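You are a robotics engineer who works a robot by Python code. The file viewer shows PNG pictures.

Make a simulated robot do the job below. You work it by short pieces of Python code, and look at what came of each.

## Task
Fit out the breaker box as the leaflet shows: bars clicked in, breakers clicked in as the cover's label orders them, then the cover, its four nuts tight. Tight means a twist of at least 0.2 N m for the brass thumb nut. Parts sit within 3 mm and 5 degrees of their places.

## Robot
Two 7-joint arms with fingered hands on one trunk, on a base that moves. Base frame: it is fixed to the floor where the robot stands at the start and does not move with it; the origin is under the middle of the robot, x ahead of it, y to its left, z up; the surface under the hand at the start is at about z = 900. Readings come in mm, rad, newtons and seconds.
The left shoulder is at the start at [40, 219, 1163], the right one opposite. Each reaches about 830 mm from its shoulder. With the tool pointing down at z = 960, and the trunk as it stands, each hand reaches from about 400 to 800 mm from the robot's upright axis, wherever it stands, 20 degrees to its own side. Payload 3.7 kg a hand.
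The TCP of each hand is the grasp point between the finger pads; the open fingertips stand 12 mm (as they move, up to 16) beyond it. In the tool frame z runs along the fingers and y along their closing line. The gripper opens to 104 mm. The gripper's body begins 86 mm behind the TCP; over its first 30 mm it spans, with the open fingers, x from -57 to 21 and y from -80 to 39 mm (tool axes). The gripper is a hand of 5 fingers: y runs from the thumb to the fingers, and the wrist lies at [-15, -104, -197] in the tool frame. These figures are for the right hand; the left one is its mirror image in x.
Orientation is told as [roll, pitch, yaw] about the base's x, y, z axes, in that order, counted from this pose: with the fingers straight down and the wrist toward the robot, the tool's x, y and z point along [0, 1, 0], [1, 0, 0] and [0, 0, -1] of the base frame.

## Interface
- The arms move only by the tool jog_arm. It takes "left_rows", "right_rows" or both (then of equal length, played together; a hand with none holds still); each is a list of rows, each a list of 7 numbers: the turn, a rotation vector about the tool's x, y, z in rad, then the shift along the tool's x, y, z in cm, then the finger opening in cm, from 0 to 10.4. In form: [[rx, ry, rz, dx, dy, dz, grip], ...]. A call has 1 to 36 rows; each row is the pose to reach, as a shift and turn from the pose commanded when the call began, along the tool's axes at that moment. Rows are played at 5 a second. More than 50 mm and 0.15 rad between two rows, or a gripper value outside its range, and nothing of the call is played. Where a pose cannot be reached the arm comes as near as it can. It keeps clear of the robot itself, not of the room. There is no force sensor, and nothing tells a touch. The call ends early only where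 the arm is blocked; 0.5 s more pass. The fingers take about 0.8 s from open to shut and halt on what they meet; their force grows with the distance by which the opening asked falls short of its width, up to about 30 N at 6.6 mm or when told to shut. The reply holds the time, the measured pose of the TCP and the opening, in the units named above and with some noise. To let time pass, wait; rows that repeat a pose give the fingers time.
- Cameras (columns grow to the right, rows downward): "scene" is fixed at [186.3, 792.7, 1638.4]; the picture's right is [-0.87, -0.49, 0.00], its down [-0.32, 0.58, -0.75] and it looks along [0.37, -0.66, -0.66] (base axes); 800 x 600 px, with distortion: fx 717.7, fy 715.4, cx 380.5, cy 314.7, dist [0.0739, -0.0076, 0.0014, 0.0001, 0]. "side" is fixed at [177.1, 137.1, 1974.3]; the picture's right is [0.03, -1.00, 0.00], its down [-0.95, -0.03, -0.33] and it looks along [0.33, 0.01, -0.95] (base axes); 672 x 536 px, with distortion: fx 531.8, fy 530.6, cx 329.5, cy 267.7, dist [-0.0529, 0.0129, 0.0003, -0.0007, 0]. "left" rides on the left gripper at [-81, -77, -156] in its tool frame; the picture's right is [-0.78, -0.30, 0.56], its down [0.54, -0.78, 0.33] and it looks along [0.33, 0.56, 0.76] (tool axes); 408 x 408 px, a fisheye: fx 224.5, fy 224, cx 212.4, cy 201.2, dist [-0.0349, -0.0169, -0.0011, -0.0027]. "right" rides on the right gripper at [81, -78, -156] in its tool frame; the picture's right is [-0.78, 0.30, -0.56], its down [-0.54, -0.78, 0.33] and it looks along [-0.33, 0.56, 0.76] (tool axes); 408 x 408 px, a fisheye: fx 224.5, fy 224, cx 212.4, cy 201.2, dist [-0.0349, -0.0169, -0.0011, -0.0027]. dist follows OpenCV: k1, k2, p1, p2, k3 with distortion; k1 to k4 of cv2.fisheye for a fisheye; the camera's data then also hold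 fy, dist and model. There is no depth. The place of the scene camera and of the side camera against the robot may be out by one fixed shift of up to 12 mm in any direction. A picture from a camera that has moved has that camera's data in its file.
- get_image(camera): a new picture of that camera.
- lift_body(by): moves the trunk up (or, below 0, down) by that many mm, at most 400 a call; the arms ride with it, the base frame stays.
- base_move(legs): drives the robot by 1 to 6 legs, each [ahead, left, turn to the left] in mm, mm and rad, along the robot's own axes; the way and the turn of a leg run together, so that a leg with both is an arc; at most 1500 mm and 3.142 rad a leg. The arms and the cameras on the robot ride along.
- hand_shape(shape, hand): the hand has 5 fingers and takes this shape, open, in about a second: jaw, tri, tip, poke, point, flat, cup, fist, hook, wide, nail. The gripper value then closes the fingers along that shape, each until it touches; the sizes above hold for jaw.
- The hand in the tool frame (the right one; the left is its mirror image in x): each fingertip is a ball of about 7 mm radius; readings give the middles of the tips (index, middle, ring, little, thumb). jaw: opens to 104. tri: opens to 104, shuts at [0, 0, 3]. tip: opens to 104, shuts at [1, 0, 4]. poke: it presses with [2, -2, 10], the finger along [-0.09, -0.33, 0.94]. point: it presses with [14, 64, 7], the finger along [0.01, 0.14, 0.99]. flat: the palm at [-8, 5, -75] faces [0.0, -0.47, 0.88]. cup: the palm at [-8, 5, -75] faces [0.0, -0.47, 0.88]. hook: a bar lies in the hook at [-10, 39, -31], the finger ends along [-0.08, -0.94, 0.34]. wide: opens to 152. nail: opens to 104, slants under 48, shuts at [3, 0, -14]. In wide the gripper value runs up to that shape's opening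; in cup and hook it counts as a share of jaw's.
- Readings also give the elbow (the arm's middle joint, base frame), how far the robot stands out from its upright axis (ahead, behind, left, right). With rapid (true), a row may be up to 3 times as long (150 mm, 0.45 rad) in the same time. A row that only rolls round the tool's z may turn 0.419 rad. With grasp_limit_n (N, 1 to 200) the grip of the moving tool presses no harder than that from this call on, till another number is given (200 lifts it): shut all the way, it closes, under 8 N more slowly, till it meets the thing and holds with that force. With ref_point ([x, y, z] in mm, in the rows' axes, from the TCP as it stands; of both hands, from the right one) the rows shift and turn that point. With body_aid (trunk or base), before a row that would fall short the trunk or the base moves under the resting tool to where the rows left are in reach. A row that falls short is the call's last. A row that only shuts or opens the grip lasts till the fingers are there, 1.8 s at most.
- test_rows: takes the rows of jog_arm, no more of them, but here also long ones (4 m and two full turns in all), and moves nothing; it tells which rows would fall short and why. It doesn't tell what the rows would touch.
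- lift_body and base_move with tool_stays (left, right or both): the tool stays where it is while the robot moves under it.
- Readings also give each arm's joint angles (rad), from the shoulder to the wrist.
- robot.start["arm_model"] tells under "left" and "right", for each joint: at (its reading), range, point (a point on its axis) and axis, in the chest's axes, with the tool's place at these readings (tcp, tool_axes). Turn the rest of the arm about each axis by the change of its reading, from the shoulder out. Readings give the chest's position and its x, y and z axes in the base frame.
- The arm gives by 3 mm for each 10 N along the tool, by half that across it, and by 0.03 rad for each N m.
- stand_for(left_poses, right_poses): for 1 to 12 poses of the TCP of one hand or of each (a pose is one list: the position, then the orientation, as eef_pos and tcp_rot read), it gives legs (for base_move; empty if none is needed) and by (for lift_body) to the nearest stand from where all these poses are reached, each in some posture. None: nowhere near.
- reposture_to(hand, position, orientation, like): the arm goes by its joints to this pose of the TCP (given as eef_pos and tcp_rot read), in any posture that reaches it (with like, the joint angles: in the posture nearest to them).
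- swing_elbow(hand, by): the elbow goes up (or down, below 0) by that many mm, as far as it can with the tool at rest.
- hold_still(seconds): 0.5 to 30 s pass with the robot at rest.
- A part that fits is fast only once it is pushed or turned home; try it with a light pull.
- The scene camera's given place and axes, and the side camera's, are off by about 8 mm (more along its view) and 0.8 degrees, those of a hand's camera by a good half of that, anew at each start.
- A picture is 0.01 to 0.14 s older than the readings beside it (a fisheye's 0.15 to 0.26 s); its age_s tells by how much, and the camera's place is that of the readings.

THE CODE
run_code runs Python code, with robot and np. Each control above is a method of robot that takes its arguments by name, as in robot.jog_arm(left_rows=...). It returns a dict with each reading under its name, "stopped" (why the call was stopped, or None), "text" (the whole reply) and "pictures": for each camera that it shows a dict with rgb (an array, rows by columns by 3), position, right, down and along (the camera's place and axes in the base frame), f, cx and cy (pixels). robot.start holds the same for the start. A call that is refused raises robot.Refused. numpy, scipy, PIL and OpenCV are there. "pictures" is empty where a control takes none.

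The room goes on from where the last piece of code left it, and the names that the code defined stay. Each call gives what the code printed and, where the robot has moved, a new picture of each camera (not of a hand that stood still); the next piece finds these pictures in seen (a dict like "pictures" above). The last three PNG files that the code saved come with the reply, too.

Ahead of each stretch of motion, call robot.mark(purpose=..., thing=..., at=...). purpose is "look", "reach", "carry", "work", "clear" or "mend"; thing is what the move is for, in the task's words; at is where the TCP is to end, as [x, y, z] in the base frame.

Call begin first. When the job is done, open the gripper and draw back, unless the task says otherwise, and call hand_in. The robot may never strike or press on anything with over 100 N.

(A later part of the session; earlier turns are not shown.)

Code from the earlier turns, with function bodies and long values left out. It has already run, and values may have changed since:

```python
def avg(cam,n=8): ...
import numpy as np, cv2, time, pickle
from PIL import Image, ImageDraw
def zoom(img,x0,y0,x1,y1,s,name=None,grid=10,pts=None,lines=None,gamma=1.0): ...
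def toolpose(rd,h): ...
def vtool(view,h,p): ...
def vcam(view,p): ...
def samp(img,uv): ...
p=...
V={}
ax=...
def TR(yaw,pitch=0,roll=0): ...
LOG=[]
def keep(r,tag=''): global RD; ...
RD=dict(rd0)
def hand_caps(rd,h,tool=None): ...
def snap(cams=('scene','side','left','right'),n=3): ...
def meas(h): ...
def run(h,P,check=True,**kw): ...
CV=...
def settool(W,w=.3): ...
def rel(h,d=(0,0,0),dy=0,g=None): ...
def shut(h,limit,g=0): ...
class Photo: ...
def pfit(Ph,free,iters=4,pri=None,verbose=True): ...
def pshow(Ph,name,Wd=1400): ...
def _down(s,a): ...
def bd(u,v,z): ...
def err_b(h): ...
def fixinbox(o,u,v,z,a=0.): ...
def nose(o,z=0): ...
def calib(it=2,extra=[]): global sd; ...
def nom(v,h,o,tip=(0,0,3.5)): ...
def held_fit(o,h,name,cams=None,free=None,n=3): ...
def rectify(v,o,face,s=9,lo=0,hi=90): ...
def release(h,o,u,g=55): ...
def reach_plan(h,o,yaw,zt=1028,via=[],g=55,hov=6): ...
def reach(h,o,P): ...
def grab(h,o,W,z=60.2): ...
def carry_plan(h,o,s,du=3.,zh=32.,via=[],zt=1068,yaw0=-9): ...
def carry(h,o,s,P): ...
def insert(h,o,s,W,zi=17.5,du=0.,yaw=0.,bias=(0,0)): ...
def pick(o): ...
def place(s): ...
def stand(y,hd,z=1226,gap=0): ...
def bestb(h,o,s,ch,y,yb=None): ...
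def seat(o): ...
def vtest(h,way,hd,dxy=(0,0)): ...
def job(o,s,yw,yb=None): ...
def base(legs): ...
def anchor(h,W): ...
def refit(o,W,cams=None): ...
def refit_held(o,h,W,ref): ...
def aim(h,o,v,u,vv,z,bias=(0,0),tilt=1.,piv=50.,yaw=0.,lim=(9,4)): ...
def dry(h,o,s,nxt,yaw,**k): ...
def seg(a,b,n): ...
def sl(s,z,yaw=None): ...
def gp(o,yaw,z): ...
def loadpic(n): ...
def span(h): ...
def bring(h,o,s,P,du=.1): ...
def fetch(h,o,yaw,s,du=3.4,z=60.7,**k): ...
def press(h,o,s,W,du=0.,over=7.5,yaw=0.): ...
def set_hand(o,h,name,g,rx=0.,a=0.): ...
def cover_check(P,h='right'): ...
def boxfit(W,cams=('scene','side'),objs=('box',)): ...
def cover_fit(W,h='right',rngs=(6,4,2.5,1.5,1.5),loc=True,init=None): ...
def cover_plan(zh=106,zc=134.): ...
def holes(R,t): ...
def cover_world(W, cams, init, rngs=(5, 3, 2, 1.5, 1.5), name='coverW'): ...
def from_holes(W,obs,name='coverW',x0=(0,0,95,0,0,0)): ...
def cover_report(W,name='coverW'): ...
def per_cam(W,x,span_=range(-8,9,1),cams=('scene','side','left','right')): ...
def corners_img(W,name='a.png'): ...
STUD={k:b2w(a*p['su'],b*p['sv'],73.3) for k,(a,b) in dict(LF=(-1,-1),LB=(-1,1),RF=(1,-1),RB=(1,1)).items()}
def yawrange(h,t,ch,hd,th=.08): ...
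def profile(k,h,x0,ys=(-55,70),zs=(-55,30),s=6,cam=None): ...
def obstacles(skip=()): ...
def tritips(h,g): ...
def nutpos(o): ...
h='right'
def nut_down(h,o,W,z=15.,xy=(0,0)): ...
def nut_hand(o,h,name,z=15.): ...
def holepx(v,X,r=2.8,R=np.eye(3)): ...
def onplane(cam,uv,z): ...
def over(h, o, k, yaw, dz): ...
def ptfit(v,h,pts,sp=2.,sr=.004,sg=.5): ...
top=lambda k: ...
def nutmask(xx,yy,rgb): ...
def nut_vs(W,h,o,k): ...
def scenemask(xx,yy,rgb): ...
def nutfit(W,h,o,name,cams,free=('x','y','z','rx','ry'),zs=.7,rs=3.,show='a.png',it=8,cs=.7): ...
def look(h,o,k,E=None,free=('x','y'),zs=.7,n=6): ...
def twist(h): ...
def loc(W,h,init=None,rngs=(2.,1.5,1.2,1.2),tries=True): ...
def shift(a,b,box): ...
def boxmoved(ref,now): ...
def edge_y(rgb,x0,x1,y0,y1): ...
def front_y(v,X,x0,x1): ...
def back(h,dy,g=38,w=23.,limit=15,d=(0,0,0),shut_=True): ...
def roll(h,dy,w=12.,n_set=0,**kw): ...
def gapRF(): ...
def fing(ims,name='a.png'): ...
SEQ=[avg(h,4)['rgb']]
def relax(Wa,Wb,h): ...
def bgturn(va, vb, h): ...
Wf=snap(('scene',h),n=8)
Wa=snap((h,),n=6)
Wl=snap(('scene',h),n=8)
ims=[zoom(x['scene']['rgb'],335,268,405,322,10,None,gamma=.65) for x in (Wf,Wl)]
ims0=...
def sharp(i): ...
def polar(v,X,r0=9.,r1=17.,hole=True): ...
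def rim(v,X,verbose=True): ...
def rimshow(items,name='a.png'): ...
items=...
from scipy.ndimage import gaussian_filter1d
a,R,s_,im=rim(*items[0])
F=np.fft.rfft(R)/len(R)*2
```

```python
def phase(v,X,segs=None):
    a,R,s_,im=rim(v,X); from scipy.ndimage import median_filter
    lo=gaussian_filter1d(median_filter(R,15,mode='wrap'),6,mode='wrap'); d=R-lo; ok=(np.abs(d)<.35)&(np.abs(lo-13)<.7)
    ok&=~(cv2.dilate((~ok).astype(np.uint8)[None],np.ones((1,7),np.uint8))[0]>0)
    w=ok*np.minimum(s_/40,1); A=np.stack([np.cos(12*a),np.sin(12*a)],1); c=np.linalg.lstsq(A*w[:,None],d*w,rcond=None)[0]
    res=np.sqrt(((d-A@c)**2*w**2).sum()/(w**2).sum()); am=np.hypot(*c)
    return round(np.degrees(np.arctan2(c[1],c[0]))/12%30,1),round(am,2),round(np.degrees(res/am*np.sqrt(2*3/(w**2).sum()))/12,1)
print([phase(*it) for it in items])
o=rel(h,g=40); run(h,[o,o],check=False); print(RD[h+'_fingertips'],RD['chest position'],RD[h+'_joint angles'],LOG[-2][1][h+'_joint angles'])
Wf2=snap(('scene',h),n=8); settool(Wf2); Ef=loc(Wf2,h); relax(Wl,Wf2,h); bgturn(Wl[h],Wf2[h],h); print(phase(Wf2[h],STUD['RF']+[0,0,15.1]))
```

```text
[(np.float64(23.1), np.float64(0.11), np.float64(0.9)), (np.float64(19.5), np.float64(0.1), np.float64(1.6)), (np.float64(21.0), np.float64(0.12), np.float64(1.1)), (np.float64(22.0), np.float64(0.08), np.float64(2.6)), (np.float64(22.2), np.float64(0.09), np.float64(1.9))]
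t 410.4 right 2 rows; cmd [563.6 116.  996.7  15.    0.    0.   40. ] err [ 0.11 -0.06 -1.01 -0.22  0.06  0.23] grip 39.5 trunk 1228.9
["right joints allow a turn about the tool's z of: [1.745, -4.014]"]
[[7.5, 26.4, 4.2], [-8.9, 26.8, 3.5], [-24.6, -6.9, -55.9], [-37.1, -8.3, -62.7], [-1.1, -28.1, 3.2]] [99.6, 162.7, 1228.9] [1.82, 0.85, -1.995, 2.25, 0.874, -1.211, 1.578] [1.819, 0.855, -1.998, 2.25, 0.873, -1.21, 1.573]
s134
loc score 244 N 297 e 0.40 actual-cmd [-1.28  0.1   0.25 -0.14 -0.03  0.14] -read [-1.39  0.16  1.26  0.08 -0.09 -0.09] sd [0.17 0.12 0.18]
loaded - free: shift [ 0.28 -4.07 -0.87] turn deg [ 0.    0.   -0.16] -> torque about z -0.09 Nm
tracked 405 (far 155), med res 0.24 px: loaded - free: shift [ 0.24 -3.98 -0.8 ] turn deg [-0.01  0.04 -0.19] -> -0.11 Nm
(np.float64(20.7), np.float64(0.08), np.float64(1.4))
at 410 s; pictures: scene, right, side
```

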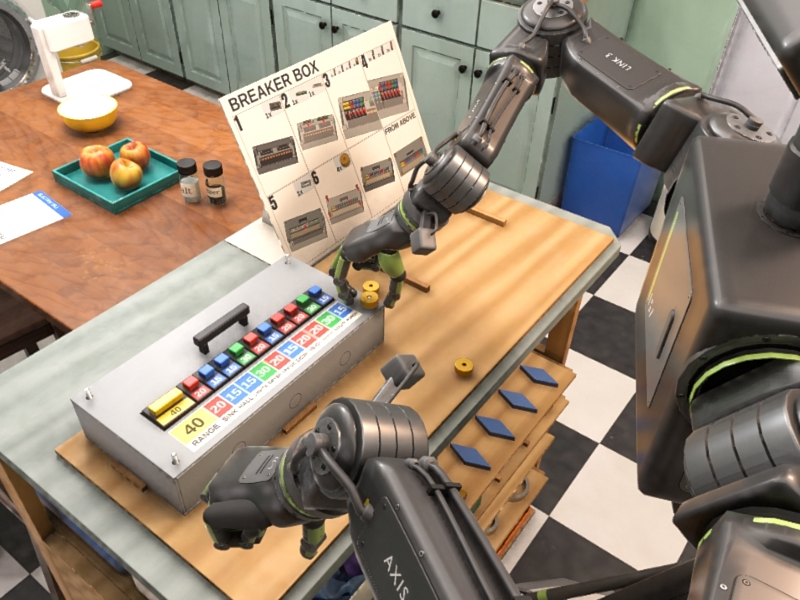

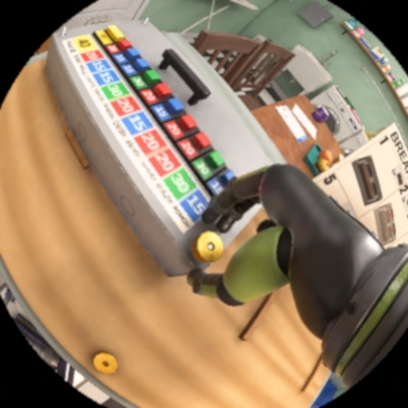

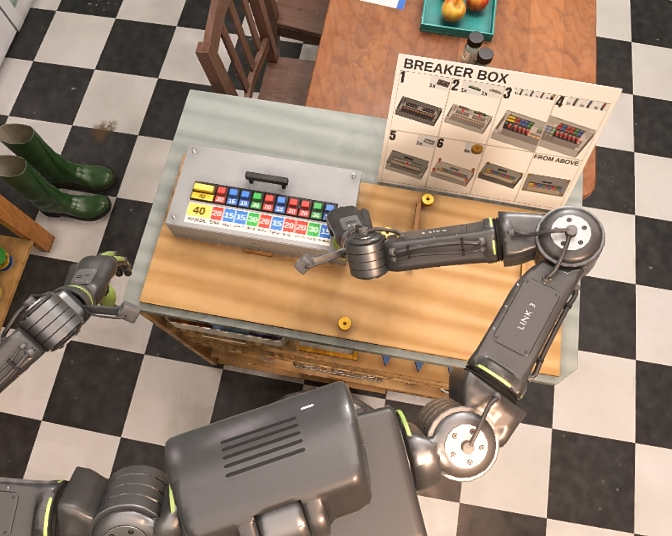

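```python
def fakeview(rgb,rd,name,h):
    v=dict(V['s130right']); v.update(rgb=rgb,img=rgb.astype(np.float32),rd=rd,st=name,M={},tool={k:toolpose(rd,k) for k in('left','right')}); v['caps']=hand_caps(rd,'left')+hand_caps(rd,'right'); return v
idx=[i for i,e in enumerate(LOG) if e[1]['t'] in(398.3,400.0,401.7,403.3)]; print(idx)
sv=CV[h].copy(); its=[]
for i,rgb in zip(idx,SEQ):
    rd=LOG[i][1]; v=fakeview(rgb,rd,'f%d'%i,h); CV[h]=rd['cmd'][h].copy(); loc({h:v},h); its.append((v,STUD['RF']+[0,0,15.2])); print(CV[h][3],phase(*its[-1]))
CV[h]=sv
rimshow(its)
```

```text
[186, 187, 188, 189]
loc score 124 N 163 e 0.48 actual-cmd [-0.21  0.65 -0.24 -0.03  0.04  0.01] -read [  -0.32    0.71    0.76 -169.82   -0.01   -0.22] sd [0.23 0.1  0.27]
205.0 (np.float64(19.2), np.float64(0.11), np.float64(1.9))
loc score 77 N 99 e 0.44 actual-cmd [ 0.32  0.16 -0.52  0.06 -0.07  0.19] -read [  0.21   0.22   0.49 130.28  -0.13  -0.04] sd [0.16 0.23 0.2 ]
145.0 (np.float64(25.6), np.float64(0.09), np.float64(2.8))
loc score 55 N 69 e 0.42 actual-cmd [ 0.27 -0.62 -0.16  0.81 -0.17  0.27] -read [ 0.16 -0.56  0.84 76.03 -0.23  0.04] sd [0.38 0.21 0.26]
90.0 (np.float64(11.9), np.float64(0.04), np.float64(8.0))
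loc score 187 N 224 e 0.37 actual-cmd [ 2.97 -5.61 -0.47  0.05 -0.32 -0.1 ] -read [ 2.86 -5.55  0.54 20.26 -0.38 -0.33] sd [0.18 0.13 0.17]
35.0 (np.float64(18.9), np.float64(0.11), np.float64(1.3))
at 410 s; pictures: a.png
```

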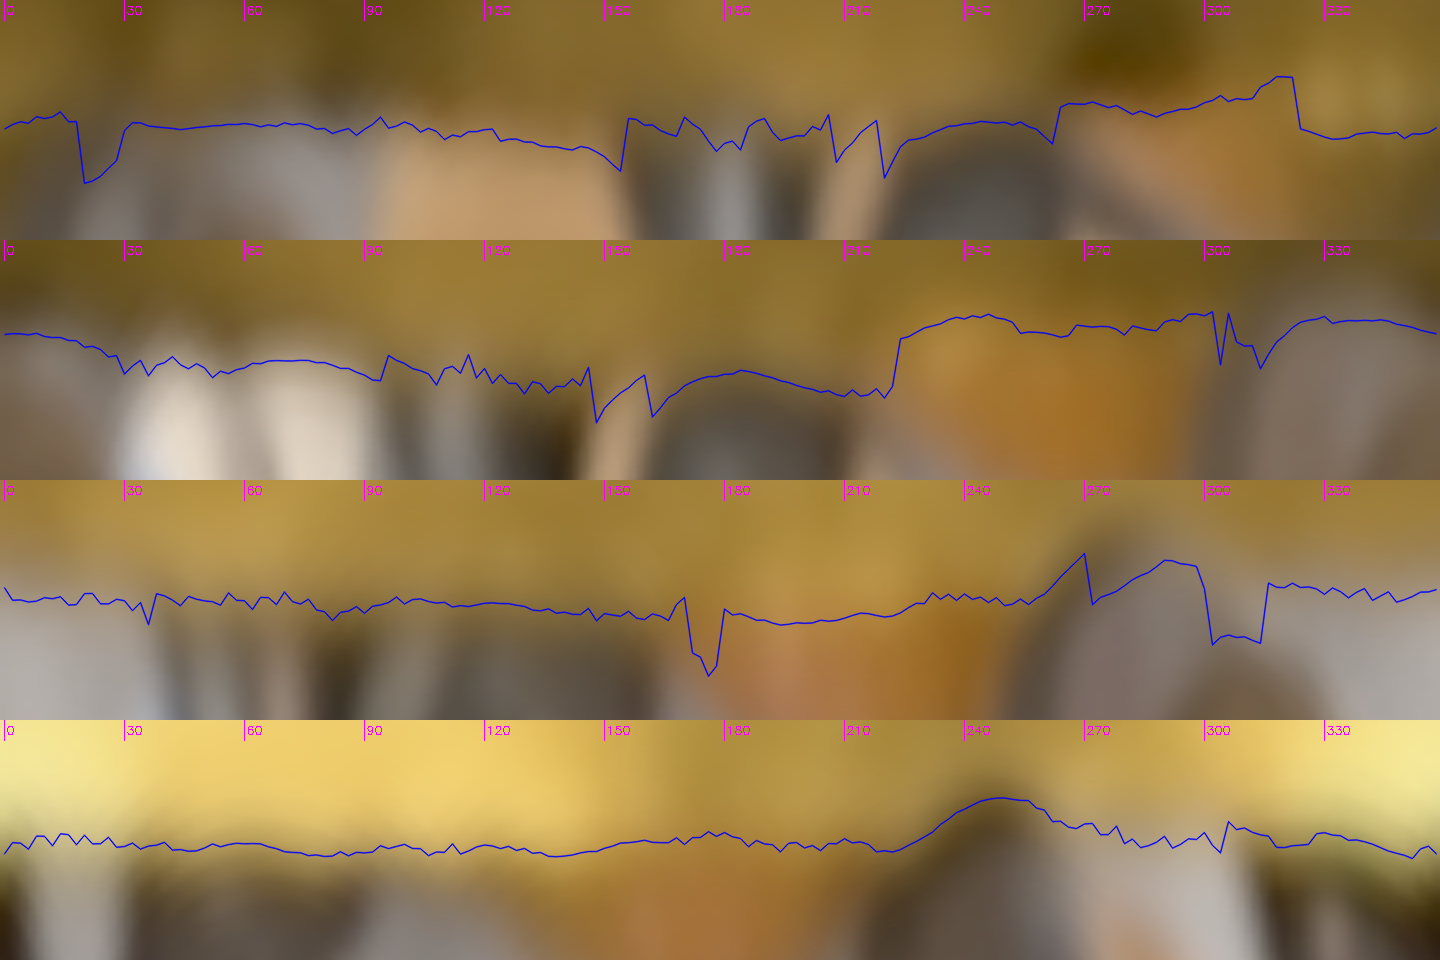

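```python
def toolxy(h,dx,dy_=0,yaw=None):
    R=TR(CV[h][3] if yaw is None else yaw); return R@np.array([dx,dy_,0.])
def stat(h,k,base=None,ims=None):
    W=snap((h,),n=6); settool(W); E=loc(W,h); Rt,tt=vtool(W[h],h,p); x=Rt.T@(STUD[k]-tt)
    print('  stud in tool',x.round(2),'tips',[RD[h+'_fingertips'][i] for i in(0,1,4)],twist(h),'yaw read err %.2f'%(meas(h)-CV[h])[3],'chest',RD['chest position'],'phase',phase(W[h],STUD[k]+[0,0,15.2]))
    if ims is not None: ims.append(W[h]['rgb'])
    return W
def wind(h,deg,dx,n=2,ns=1):
    c=CV[h].copy(); P=[]
    for i in range(1,n+1):
        q=c.copy(); q[3]-=deg*i/n; q[:3]+=toolxy(h,dx*i/n,yaw=c[3]-deg*i/n/2); P.append(q)
    run(h,P+[P[-1]]*ns,check=False)
SEQ=[]; C0=CV[h].copy()
shut(h,200); Wa=stat(h,'RF',ims=SEQ)
wind(h,12,4.); Wb=stat(h,'RF',ims=SEQ); fing(SEQ)
```

```text
t 411.9 right 1 rows; cmd [563.6 116.  996.7  15.    0.    0.    0. ] err [-0.29  0.24 -1.41 -0.22  0.06  0.23] grip 16.6 trunk 1228.9
["right joints allow a turn about the tool's z of: [1.745, -4.014]"]
[[8.1, 14.6, 4.0], [-9.0, 15.9, 2.6], [-24.5, -7.1, -59.0], [-35.4, -8.0, -65.2], [1.6, -17.2, 3.2]]
s135
loc score 237 N 289 e 0.40 actual-cmd [-1.62  0.37 -0.08 -0.16 -0.02  0.15] -read [-1.33  0.14  1.33  0.06 -0.08 -0.08] sd [0.19 0.14 0.19]
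  stud in tool [-1.1   1.79 15.68] tips [[8.1, 14.6, 4.0], [-9.0, 15.9, 2.6], [1.6, -17.2, 3.2]] (np.float64(-3.6), np.float64(32.45)) yaw read err -0.22 chest [99.5, 162.9, 1228.9] phase (np.float64(20.8), np.float64(0.05), np.float64(3.3))
t 413.0 right 3 rows; cmd [563.  119.9 996.7   3.    0.    0.    0. ] err [-0.66 -0.81 -1.91  0.27  0.06  0.06] grip 13.7 trunk 1228.9
["right joints allow a turn about the tool's z of: [1.396, -4.363]"]
s136
loc score 240 N 304 e 0.44 actual-cmd [-1.26  0.27 -0.46  0.23 -0.12  0.17] -read [-0.59  1.08  1.45 -0.04 -0.18  0.11] sd [0.18 0.16 0.18]
  stud in tool [-4.58  1.99 15.3 ] tips [[8.9, 12.2, 4.4], [-9.9, 16.7, 3.7], [-1.8, -16.1, 2.6]] (np.float64(2.4), np.float64(30.55)) yaw read err 0.27 chest [99.9, 162.4, 1228.9] phase (np.float64(12.3), np.float64(0.04), np.float64(3.7))
at 413 s; pictures: scene, right, side, a.png
```

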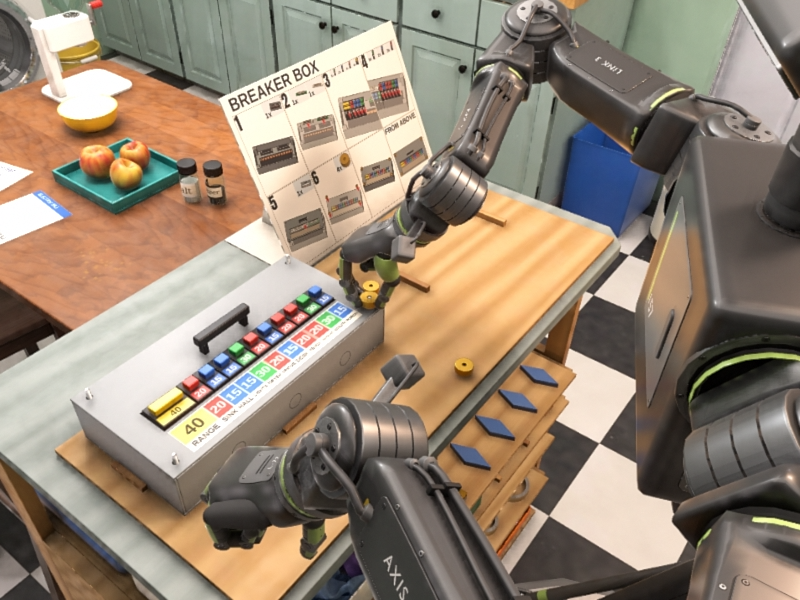

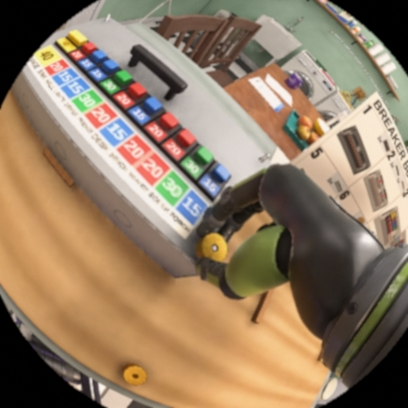

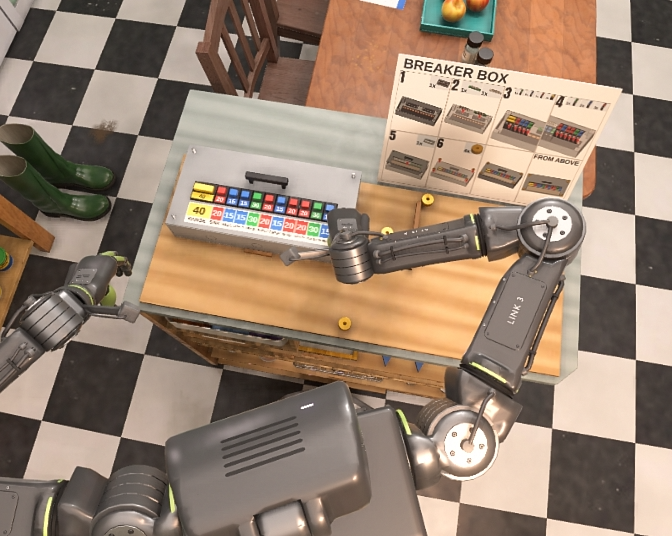

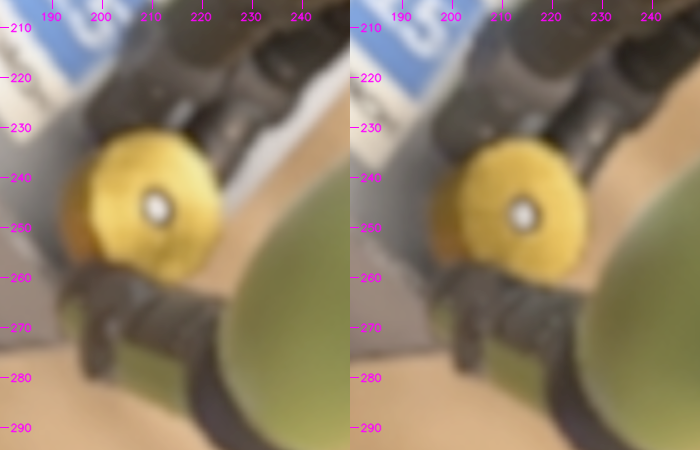

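```python
wind(h,10,1.5); Wc=stat(h,'RF',ims=SEQ); fing(SEQ)
```

```text
t 413.9 right 3 rows; cmd [563.  121.4 996.7  -7.    0.    0.    0. ] err [-1.42 -1.61 -2.31  0.12 -0.06 -0.17] grip 13.6 trunk 1233.6
["right joints allow a turn about the tool's z of: [1.222, -4.538]"]
s137
loc score 268 N 327 e 0.39 actual-cmd [-1.07 -0.59 -0.65  0.21 -0.28 -0.13] -read [ 0.34  1.02  1.66  0.08 -0.22  0.04] sd [0.14 0.16 0.17]
  stud in tool [-4.74  2.55 15.14] tips [[10.3, 9.8, 3.5], [-7.0, 17.2, 5.2], [-4.1, -16.3, 2.7]] (np.float64(10.9), np.float64(29.8)) yaw read err 0.12 chest [100.1, 160.8, 1233.6] phase (np.float64(21.5), np.float64(0.07), np.float64(2.9))
at 414 s; pictures: scene, right, side, a.png
```

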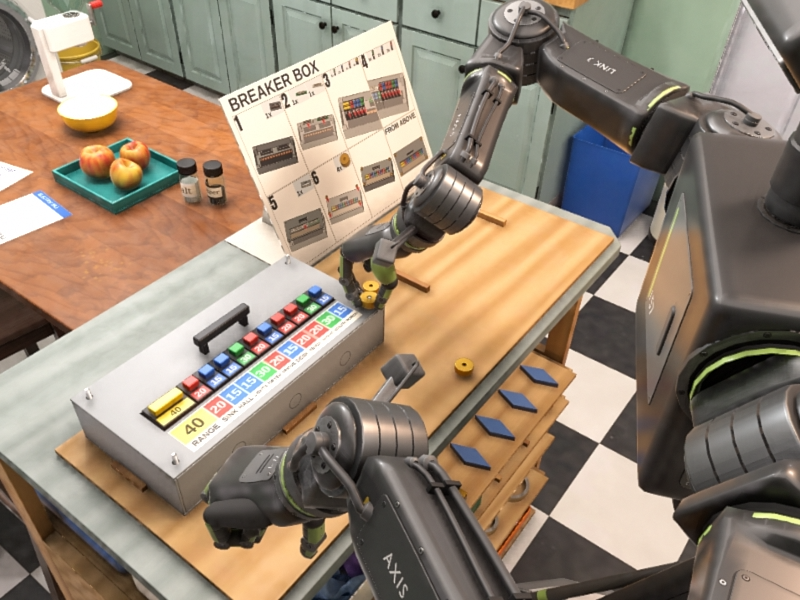

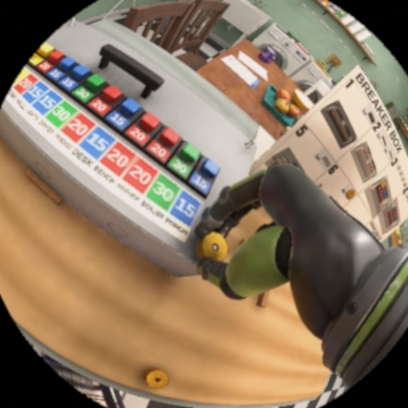

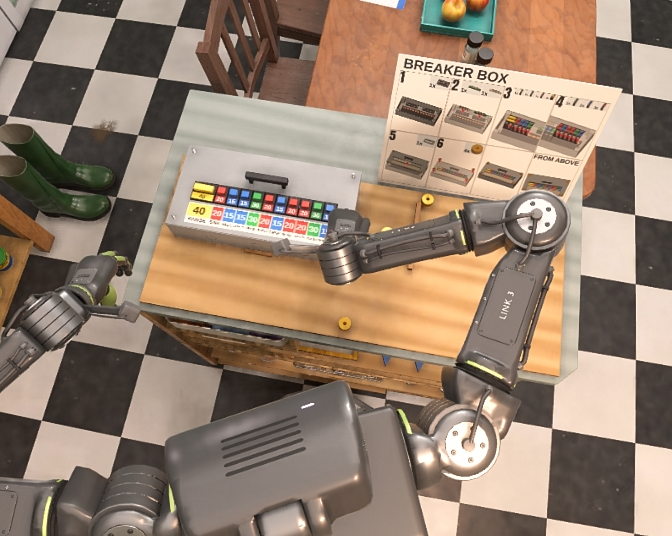

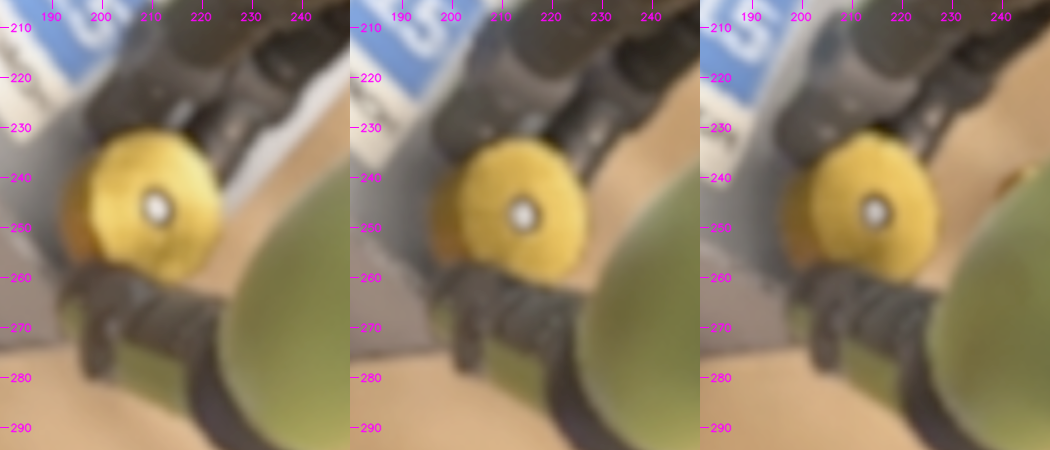

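```python
o=rel(h,g=42); run(h,[o,o],check=False); print(RD[h+'_fingertips'])
Wd=stat(h,'RF',ims=SEQ); relax(Wc,Wd,h); bgturn(Wc[h],Wd[h],h); fing(SEQ)
print(LOG[-2][1][h+'_joint angles'],RD[h+'_joint angles'])
```

```text
t 415.6 right 2 rows; cmd [563.  121.4 996.7  -7.    0.    0.   42. ] err [-0.72  0.79  0.09  0.12 -0.06 -0.06] grip 43.0 trunk 1233.2
["right joints allow a turn about the tool's z of: [1.222, -4.538]"]
[[9.0, 28.9, 3.6], [-8.5, 27.6, 3.6], [-24.8, -6.8, -56.2], [-36.1, -8.9, -61.7], [-0.1, -28.9, 2.9]]
s138
loc score 275 N 337 e 0.39 actual-cmd [-1.68  1.07  0.28  0.15 -0.19 -0.08] -read [-0.96  0.29  0.19  0.03 -0.13 -0.02] sd [0.13 0.16 0.17]
  stud in tool [-6.33  3.37 16.07] tips [[9.0, 28.9, 3.6], [-8.5, 27.6, 3.6], [-0.1, -28.9, 2.9]] (np.float64(0.4), np.float64(57.15)) yaw read err 0.12 chest [99.6, 162.8, 1233.2] phase (np.float64(21.7), np.float64(0.1), np.float64(1.5))
loaded - free: shift [ 0.61 -1.67 -0.93] turn deg [-0.06 -0.08  0.06] -> torque about z 0.03 Nm
tracked 521 (far 231), med res 0.16 px: loaded - free: shift [ 0.51 -1.68 -0.85] turn deg [-0.02 -0.03  0.02] -> 0.01 Nm
[1.777, 0.689, -1.951, 2.206, 0.932, -1.501, 1.969] [1.777, 0.688, -1.95, 2.204, 0.935, -1.501, 1.969]
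at 416 s; pictures: scene, right, side, a.png
```

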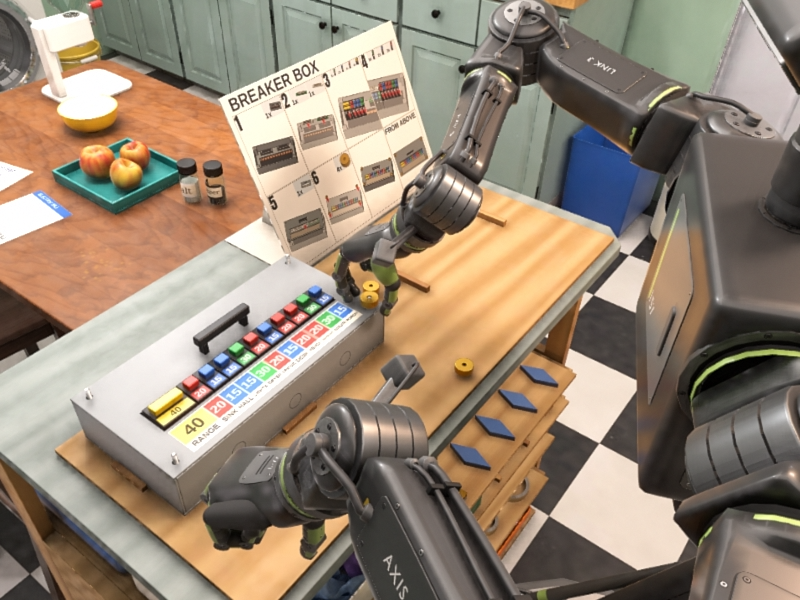

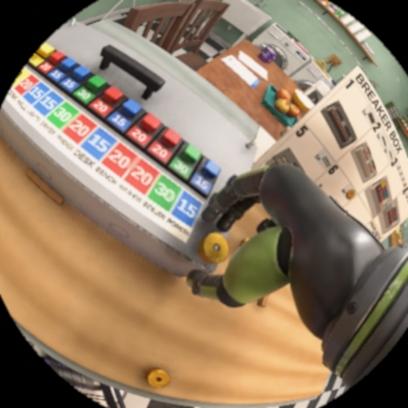

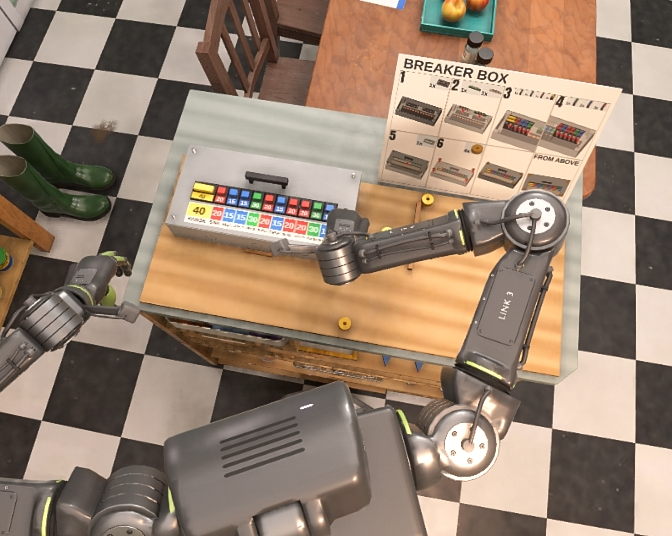

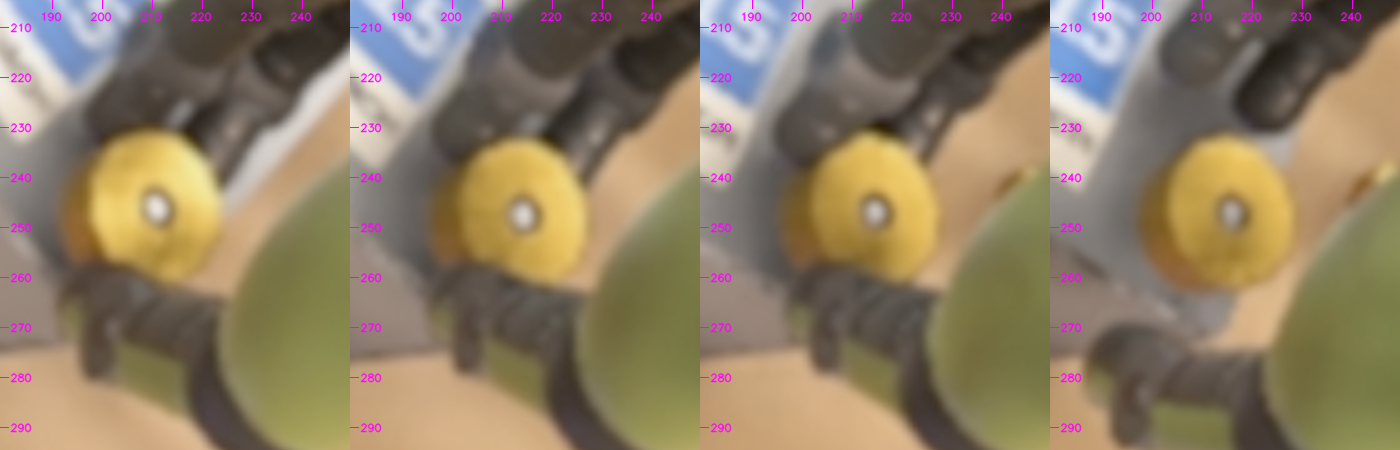

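```python
Rt,tt=vtool(Wd[h],h,p); x=Rt.T@(STUD['RF']-tt); d=Rt@np.array([x[0]-.7,x[1]-.7,0]); print(d)
q=rel(h,d+[0,0,1.]); s_=q.copy(); s_[6]=0
run(h,[q,q,s_],check=False,grasp_limit_n=200); SEQ=[]; Wa=stat(h,'RF',ims=SEQ)
run(h,[rel(h,(0,0,-z)) for z in(2.5,5,7.5,7.5,7.5)],check=False); Wb=stat(h,'RF',ims=SEQ); fing(SEQ)
```

```text
[ 1.82 -7.3   0.02]
t 417.5 right 3 rows; cmd [564.8 114.1 997.7  -7.    0.    0.    0. ] err [ 0.77 -0.71 -1.73  0.12 -0.06 -0.17] grip 19.5 trunk 1233.2
["right joints allow a turn about the tool's z of: [1.222, -4.363]"]
s139
loc score 273 N 336 e 0.40 actual-cmd [-1.42  0.51 -0.55  0.16 -0.23 -0.01] -read [-2.19  1.22  1.18  0.03 -0.17  0.16] sd [0.13 0.16 0.17]
  stud in tool [ 1.21  0.36 16.23] tips [[7.7, 16.4, 3.9], [-8.9, 15.0, 3.4], [0.0, -20.7, 3.6]] (np.float64(-0.9), np.float64(36.4)) yaw read err 0.12 chest [99.8, 162.8, 1233.2] phase (np.float64(18.6), np.float64(0.08), np.float64(2.1))
t 418.7 right 5 rows; cmd [564.8 114.1 990.2  -7.    0.    0.    0. ] err [-1.23  0.99  4.47  0.18 -0.23  0.06] grip 17.1 trunk 1233.2
["right joints allow a turn about the tool's z of: [1.222, -1.222]"]
s140
loc score 257 N 317 e 0.40 actual-cmd [-1.99  1.38  4.62  0.18 -0.58  0.16] -read [-0.76  0.39  0.15  0.   -0.35  0.11] sd [0.14 0.16 0.18]
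  stud in tool [ 0.37  0.96 13.91] tips [[7.1, 16.5, 3.5], [-12.4, 12.1, 2.3], [-1.5, -17.0, 2.1]] (np.float64(-2.1), np.float64(31.3)) yaw read err 0.18 chest [99.2, 161.3, 1233.2] phase (np.float64(16.4), np.float64(0.05), np.float64(2.9))
at 419 s; pictures: scene, right, side, a.png
```

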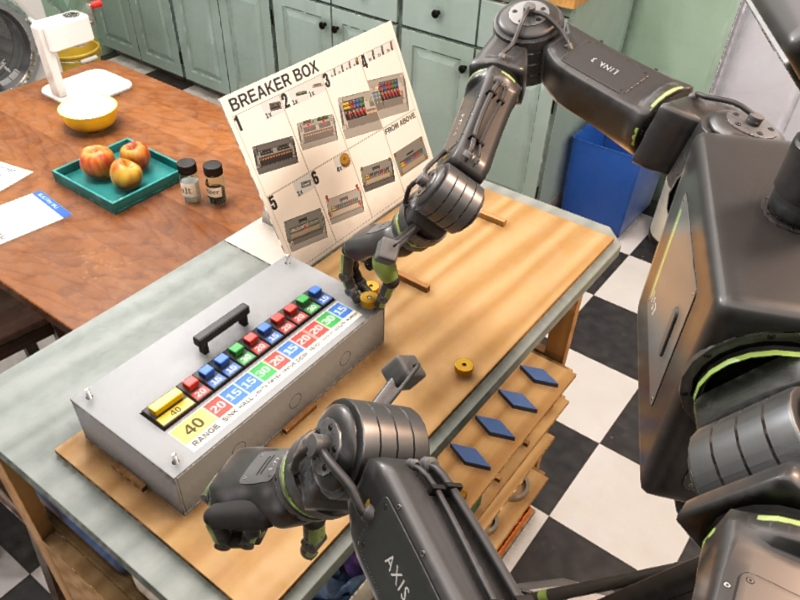

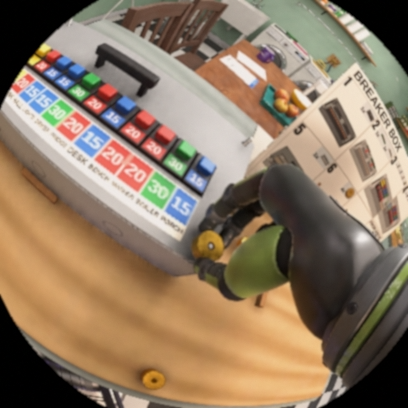

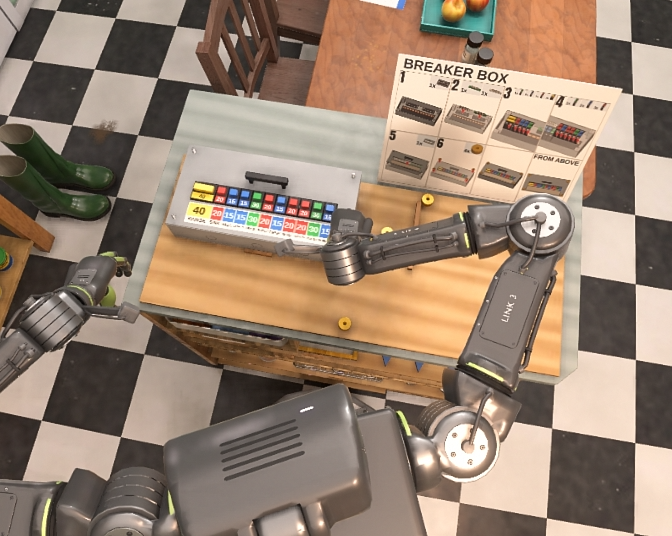

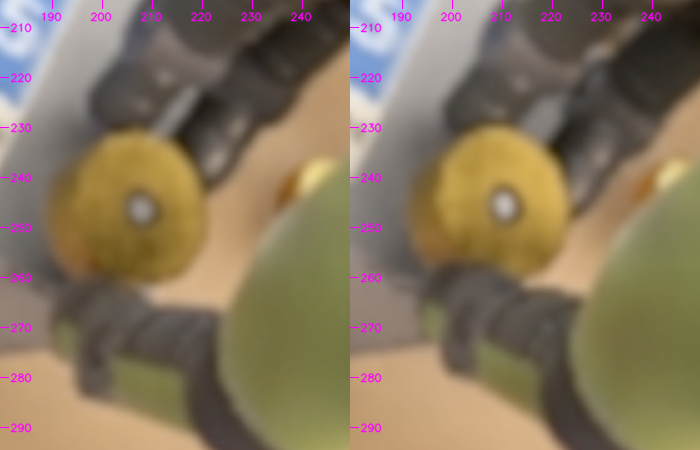

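```python
o=rel(h,(0,0,7.),g=0); o2=rel(h,(0,0,7.),g=44); o3=rel(h,(0,0,11.),g=44)
run(h,[rel(h,(0,0,4.)),o,o2,o3],check=False)
keep(robot.hand_shape(shape='tip',hand=h),'shape'); print(RD[h+'_fingertips'],RD[h+'_grip_width']); CV[h][6]=RD[h+'_grip_width']
q=rel(h,(0,0,-4.2),g=44); 
run(h,[rel(h,(0,0,0),g=44),q,q],check=False); SEQ=[]; Wa=stat(h,'RF',ims=SEQ); print(RD[h+'_fingertips']); fing(SEQ)
```

```text
t 420.6 right 4 rows; cmd [ 564.8  114.1 1001.2   -7.     0.     0.    44. ] err [-1.23 -1.11 -2.63  0.3   0.06 -0.  ] grip 45.2 trunk 1233.8
["right joints allow a turn about the tool's z of: [1.396, -4.363]"]
[[0.1, 58.0, 1.8], [-9.0, -3.9, -42.5], [-24.9, -7.3, -54.6], [-35.4, -8.2, -61.8], [0.3, -58.5, 2.3]] 90.8
t 423.4 right 3 rows; cmd [564.8 114.1 997.   -7.    0.    0.   44. ] err [-0.93 -0.91 -1.33  0.07  0.06 -0.  ] grip 44.8 trunk 1233.8
["right joints allow a turn about the tool's z of: [1.222, -4.363]"]
s141
loc score 268 N 321 e 0.36 actual-cmd [-1.6  -0.45 -0.98  0.16 -0.17  0.  ] -read [-0.67  0.46  0.35  0.1  -0.23  0.  ] sd [0.14 0.15 0.17]
  stud in tool [ 2.18  0.45 15.1 ] tips [[-0.1, 28.3, 4.4], [-8.8, -3.7, -46.6], [-0.9, -31.0, 2.8]] (np.float64(-4.7), np.float64(43.3)) yaw read err 0.07 chest [99.4, 162.2, 1233.8] phase (np.float64(18.8), np.float64(0.05), np.float64(3.8))
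[[-0.1, 28.3, 4.4], [-8.8, -3.7, -46.6], [-25.0, -6.5, -56.2], [-35.4, -8.2, -61.8], [-0.9, -31.0, 2.8]]
at 423 s; pictures: scene, right, side, a.png
```

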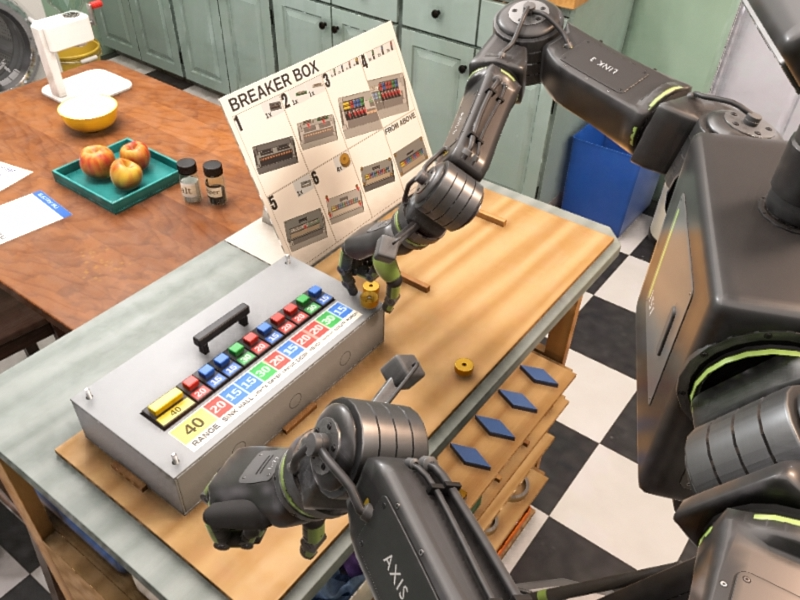

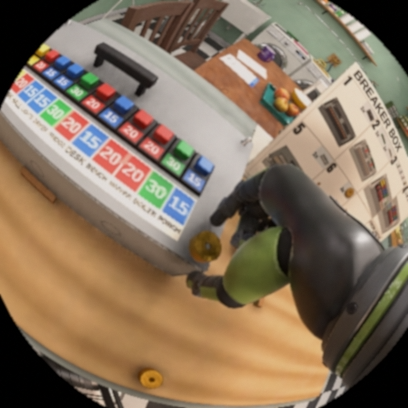

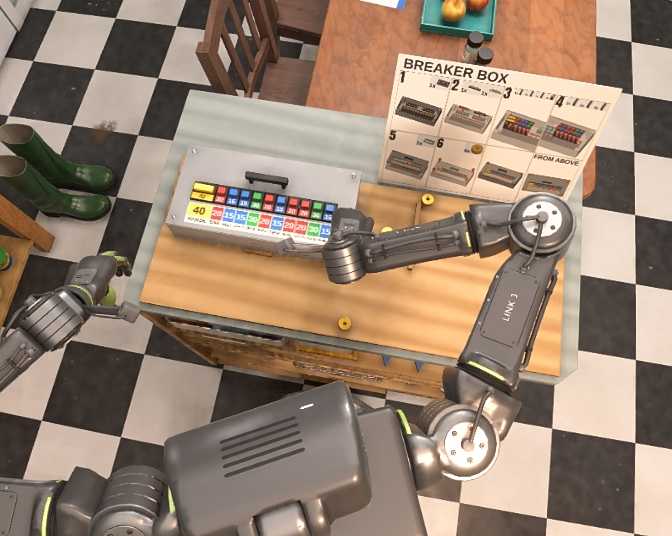

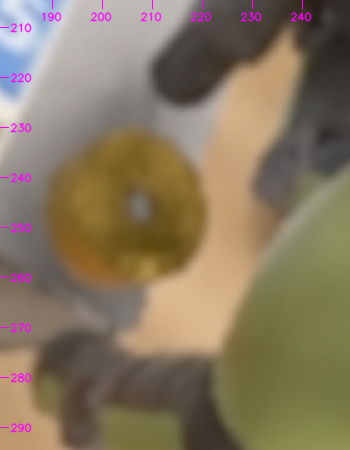

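```python
def twist(h):
    t=np.array(RD[h+'_fingertips']); m=t[0] if t[1,2]<-25 else (t[0]+t[1])/2; d=m-t[4]
    return float(np.degrees(np.arctan2(d[0],d[1])).round(1)), float(np.hypot(d[0],d[1]).round(1))
q=rel(h,toolxy(h,2.4,.5)); s_=q.copy(); s_[6]=0
run(h,[q,s_,s_],check=False,grasp_limit_n=16); Wa=stat(h,'RF',ims=SEQ)
roll(h,-24,w=12.,n_set=1); Wb=stat(h,'RF',ims=SEQ); fing(SEQ)
```

```text
t 425.5 right 3 rows; cmd [565.6 116.4 997.   -7.    0.    0.    0. ] err [-0.02 -0.53 -2.13  0.35 -0.06  0.  ] grip 20.0 trunk 1233.8
["right joints allow a turn about the tool's z of: [1.222, -4.363]"]
s142
loc score 258 N 321 e 0.41 actual-cmd [-1.68 -0.66 -2.15  0.22 -0.22 -0.  ] -read [-1.66 -0.13 -0.02 -0.13 -0.17 -0.  ] sd [0.14 0.16 0.18]
  stud in tool [ 0.   -0.02 13.93] tips [[0.1, 15.5, 4.1], [-9.5, -4.9, -50.8], [-0.2, -18.3, 3.0]] (0.5, 33.8) yaw read err 0.35 chest [99.2, 162.3, 1233.8] phase (np.float64(15.3), np.float64(0.07), np.float64(3.0))
t 427.0 right 5 rows; cmd [565.6 116.4 997.  -31.    0.    0.    0. ] err [ 0.38  0.87 -1.83  0.35  0.    0.11] grip 19.0 trunk 1229.5
["right joints allow a turn about the tool's z of: [0.873, -4.887]"]
  tips [[0.7, 14.7, 3.8], [-9.6, -2.9, -58.2], [-6.5, -18.0, 2.0]] (12.4, 33.5)
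s143
loc score 228 N 314 e 0.54 actual-cmd [-0.69  1.25 -1.96  0.43 -0.16  0.33] -read [-1.07  0.38 -0.13  0.08 -0.16  0.21] sd [0.11 0.15 0.16]
  stud in tool [-2.21  0.11 14.11] tips [[0.7, 14.7, 3.8], [-9.6, -2.9, -58.2], [-6.5, -18.0, 2.0]] (12.4, 33.5) yaw read err 0.35 chest [101.0, 163.8, 1229.5] phase (np.float64(13.3), np.float64(0.01), np.float64(21.7))
at 427 s; pictures: scene, right, side, a.png
```

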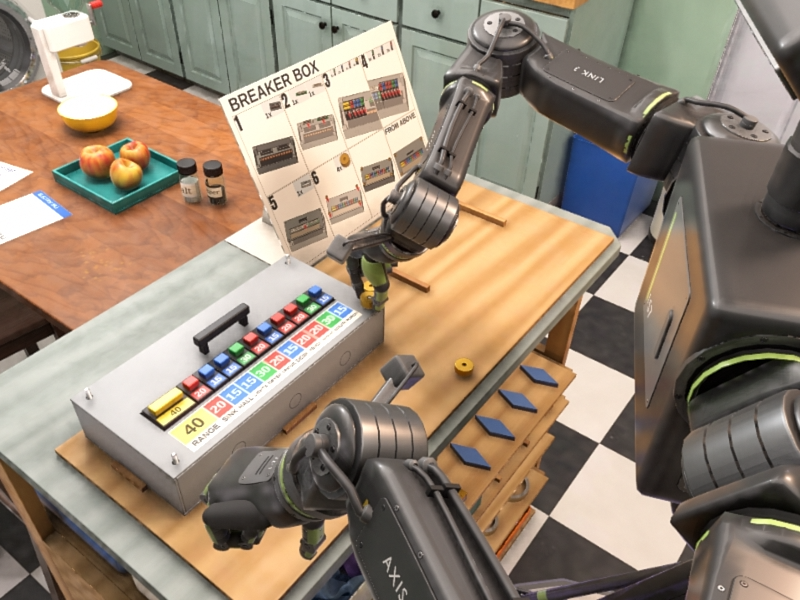

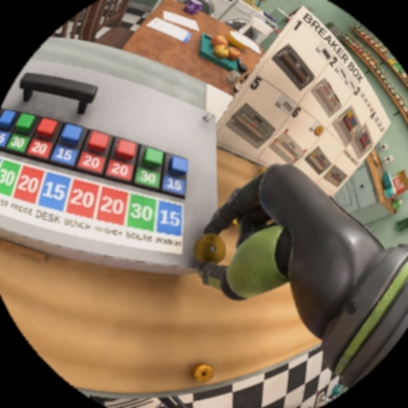

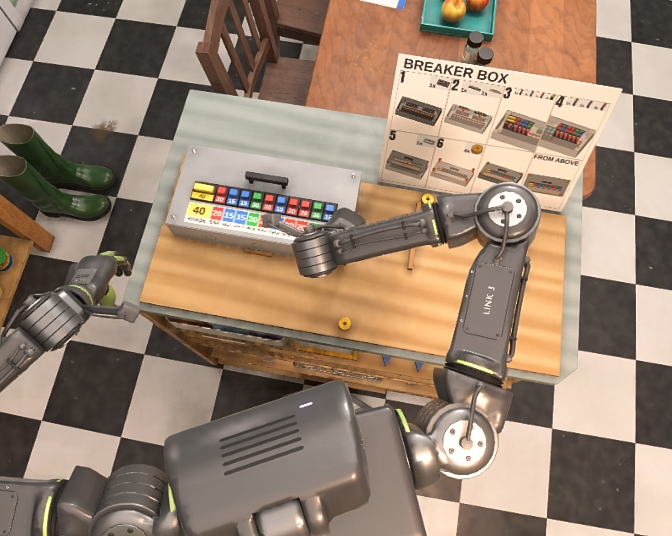

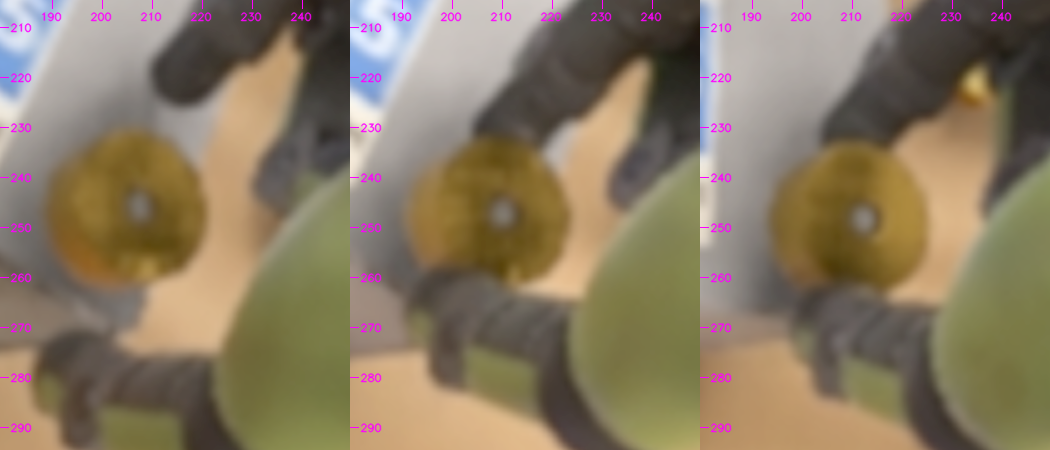

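```python
roll(h,-18,w=9.,n_set=2); Wc=stat(h,'RF',ims=SEQ); fing(SEQ)
```

```text
t 428.4 right 6 rows; cmd [565.6 116.4 997.  -49.    0.    0.    0. ] err [ 6.28  0.87  0.07 -0.22 -0.63  0.74] grip 9.6 trunk 1232.3
["right joints allow a turn about the tool's z of: [0.524, -1.92]"]
  tips [[1.0, 7.6, 2.1], [-8.7, -3.5, -59.1], [8.7, 3.4, -3.1]] (-61.4, 8.8)
s144
loc score 328 N 406 e 0.41 actual-cmd [ 6.38  1.91  0.79 -0.13 -0.56  0.92] -read [0.1  1.04 0.71 0.08 0.07 0.18] sd [0.08 0.12 0.15]
  stud in tool [-8.02 -3.47 16.71] tips [[1.0, 7.6, 2.1], [-8.7, -3.5, -59.1], [8.7, 3.4, -3.1]] (-61.4, 8.8) yaw read err -0.22 chest [104.5, 163.6, 1232.3] phase (np.float64(1.9), np.float64(0.03), np.float64(11.9))
at 428 s; pictures: scene, right, side, a.png
```

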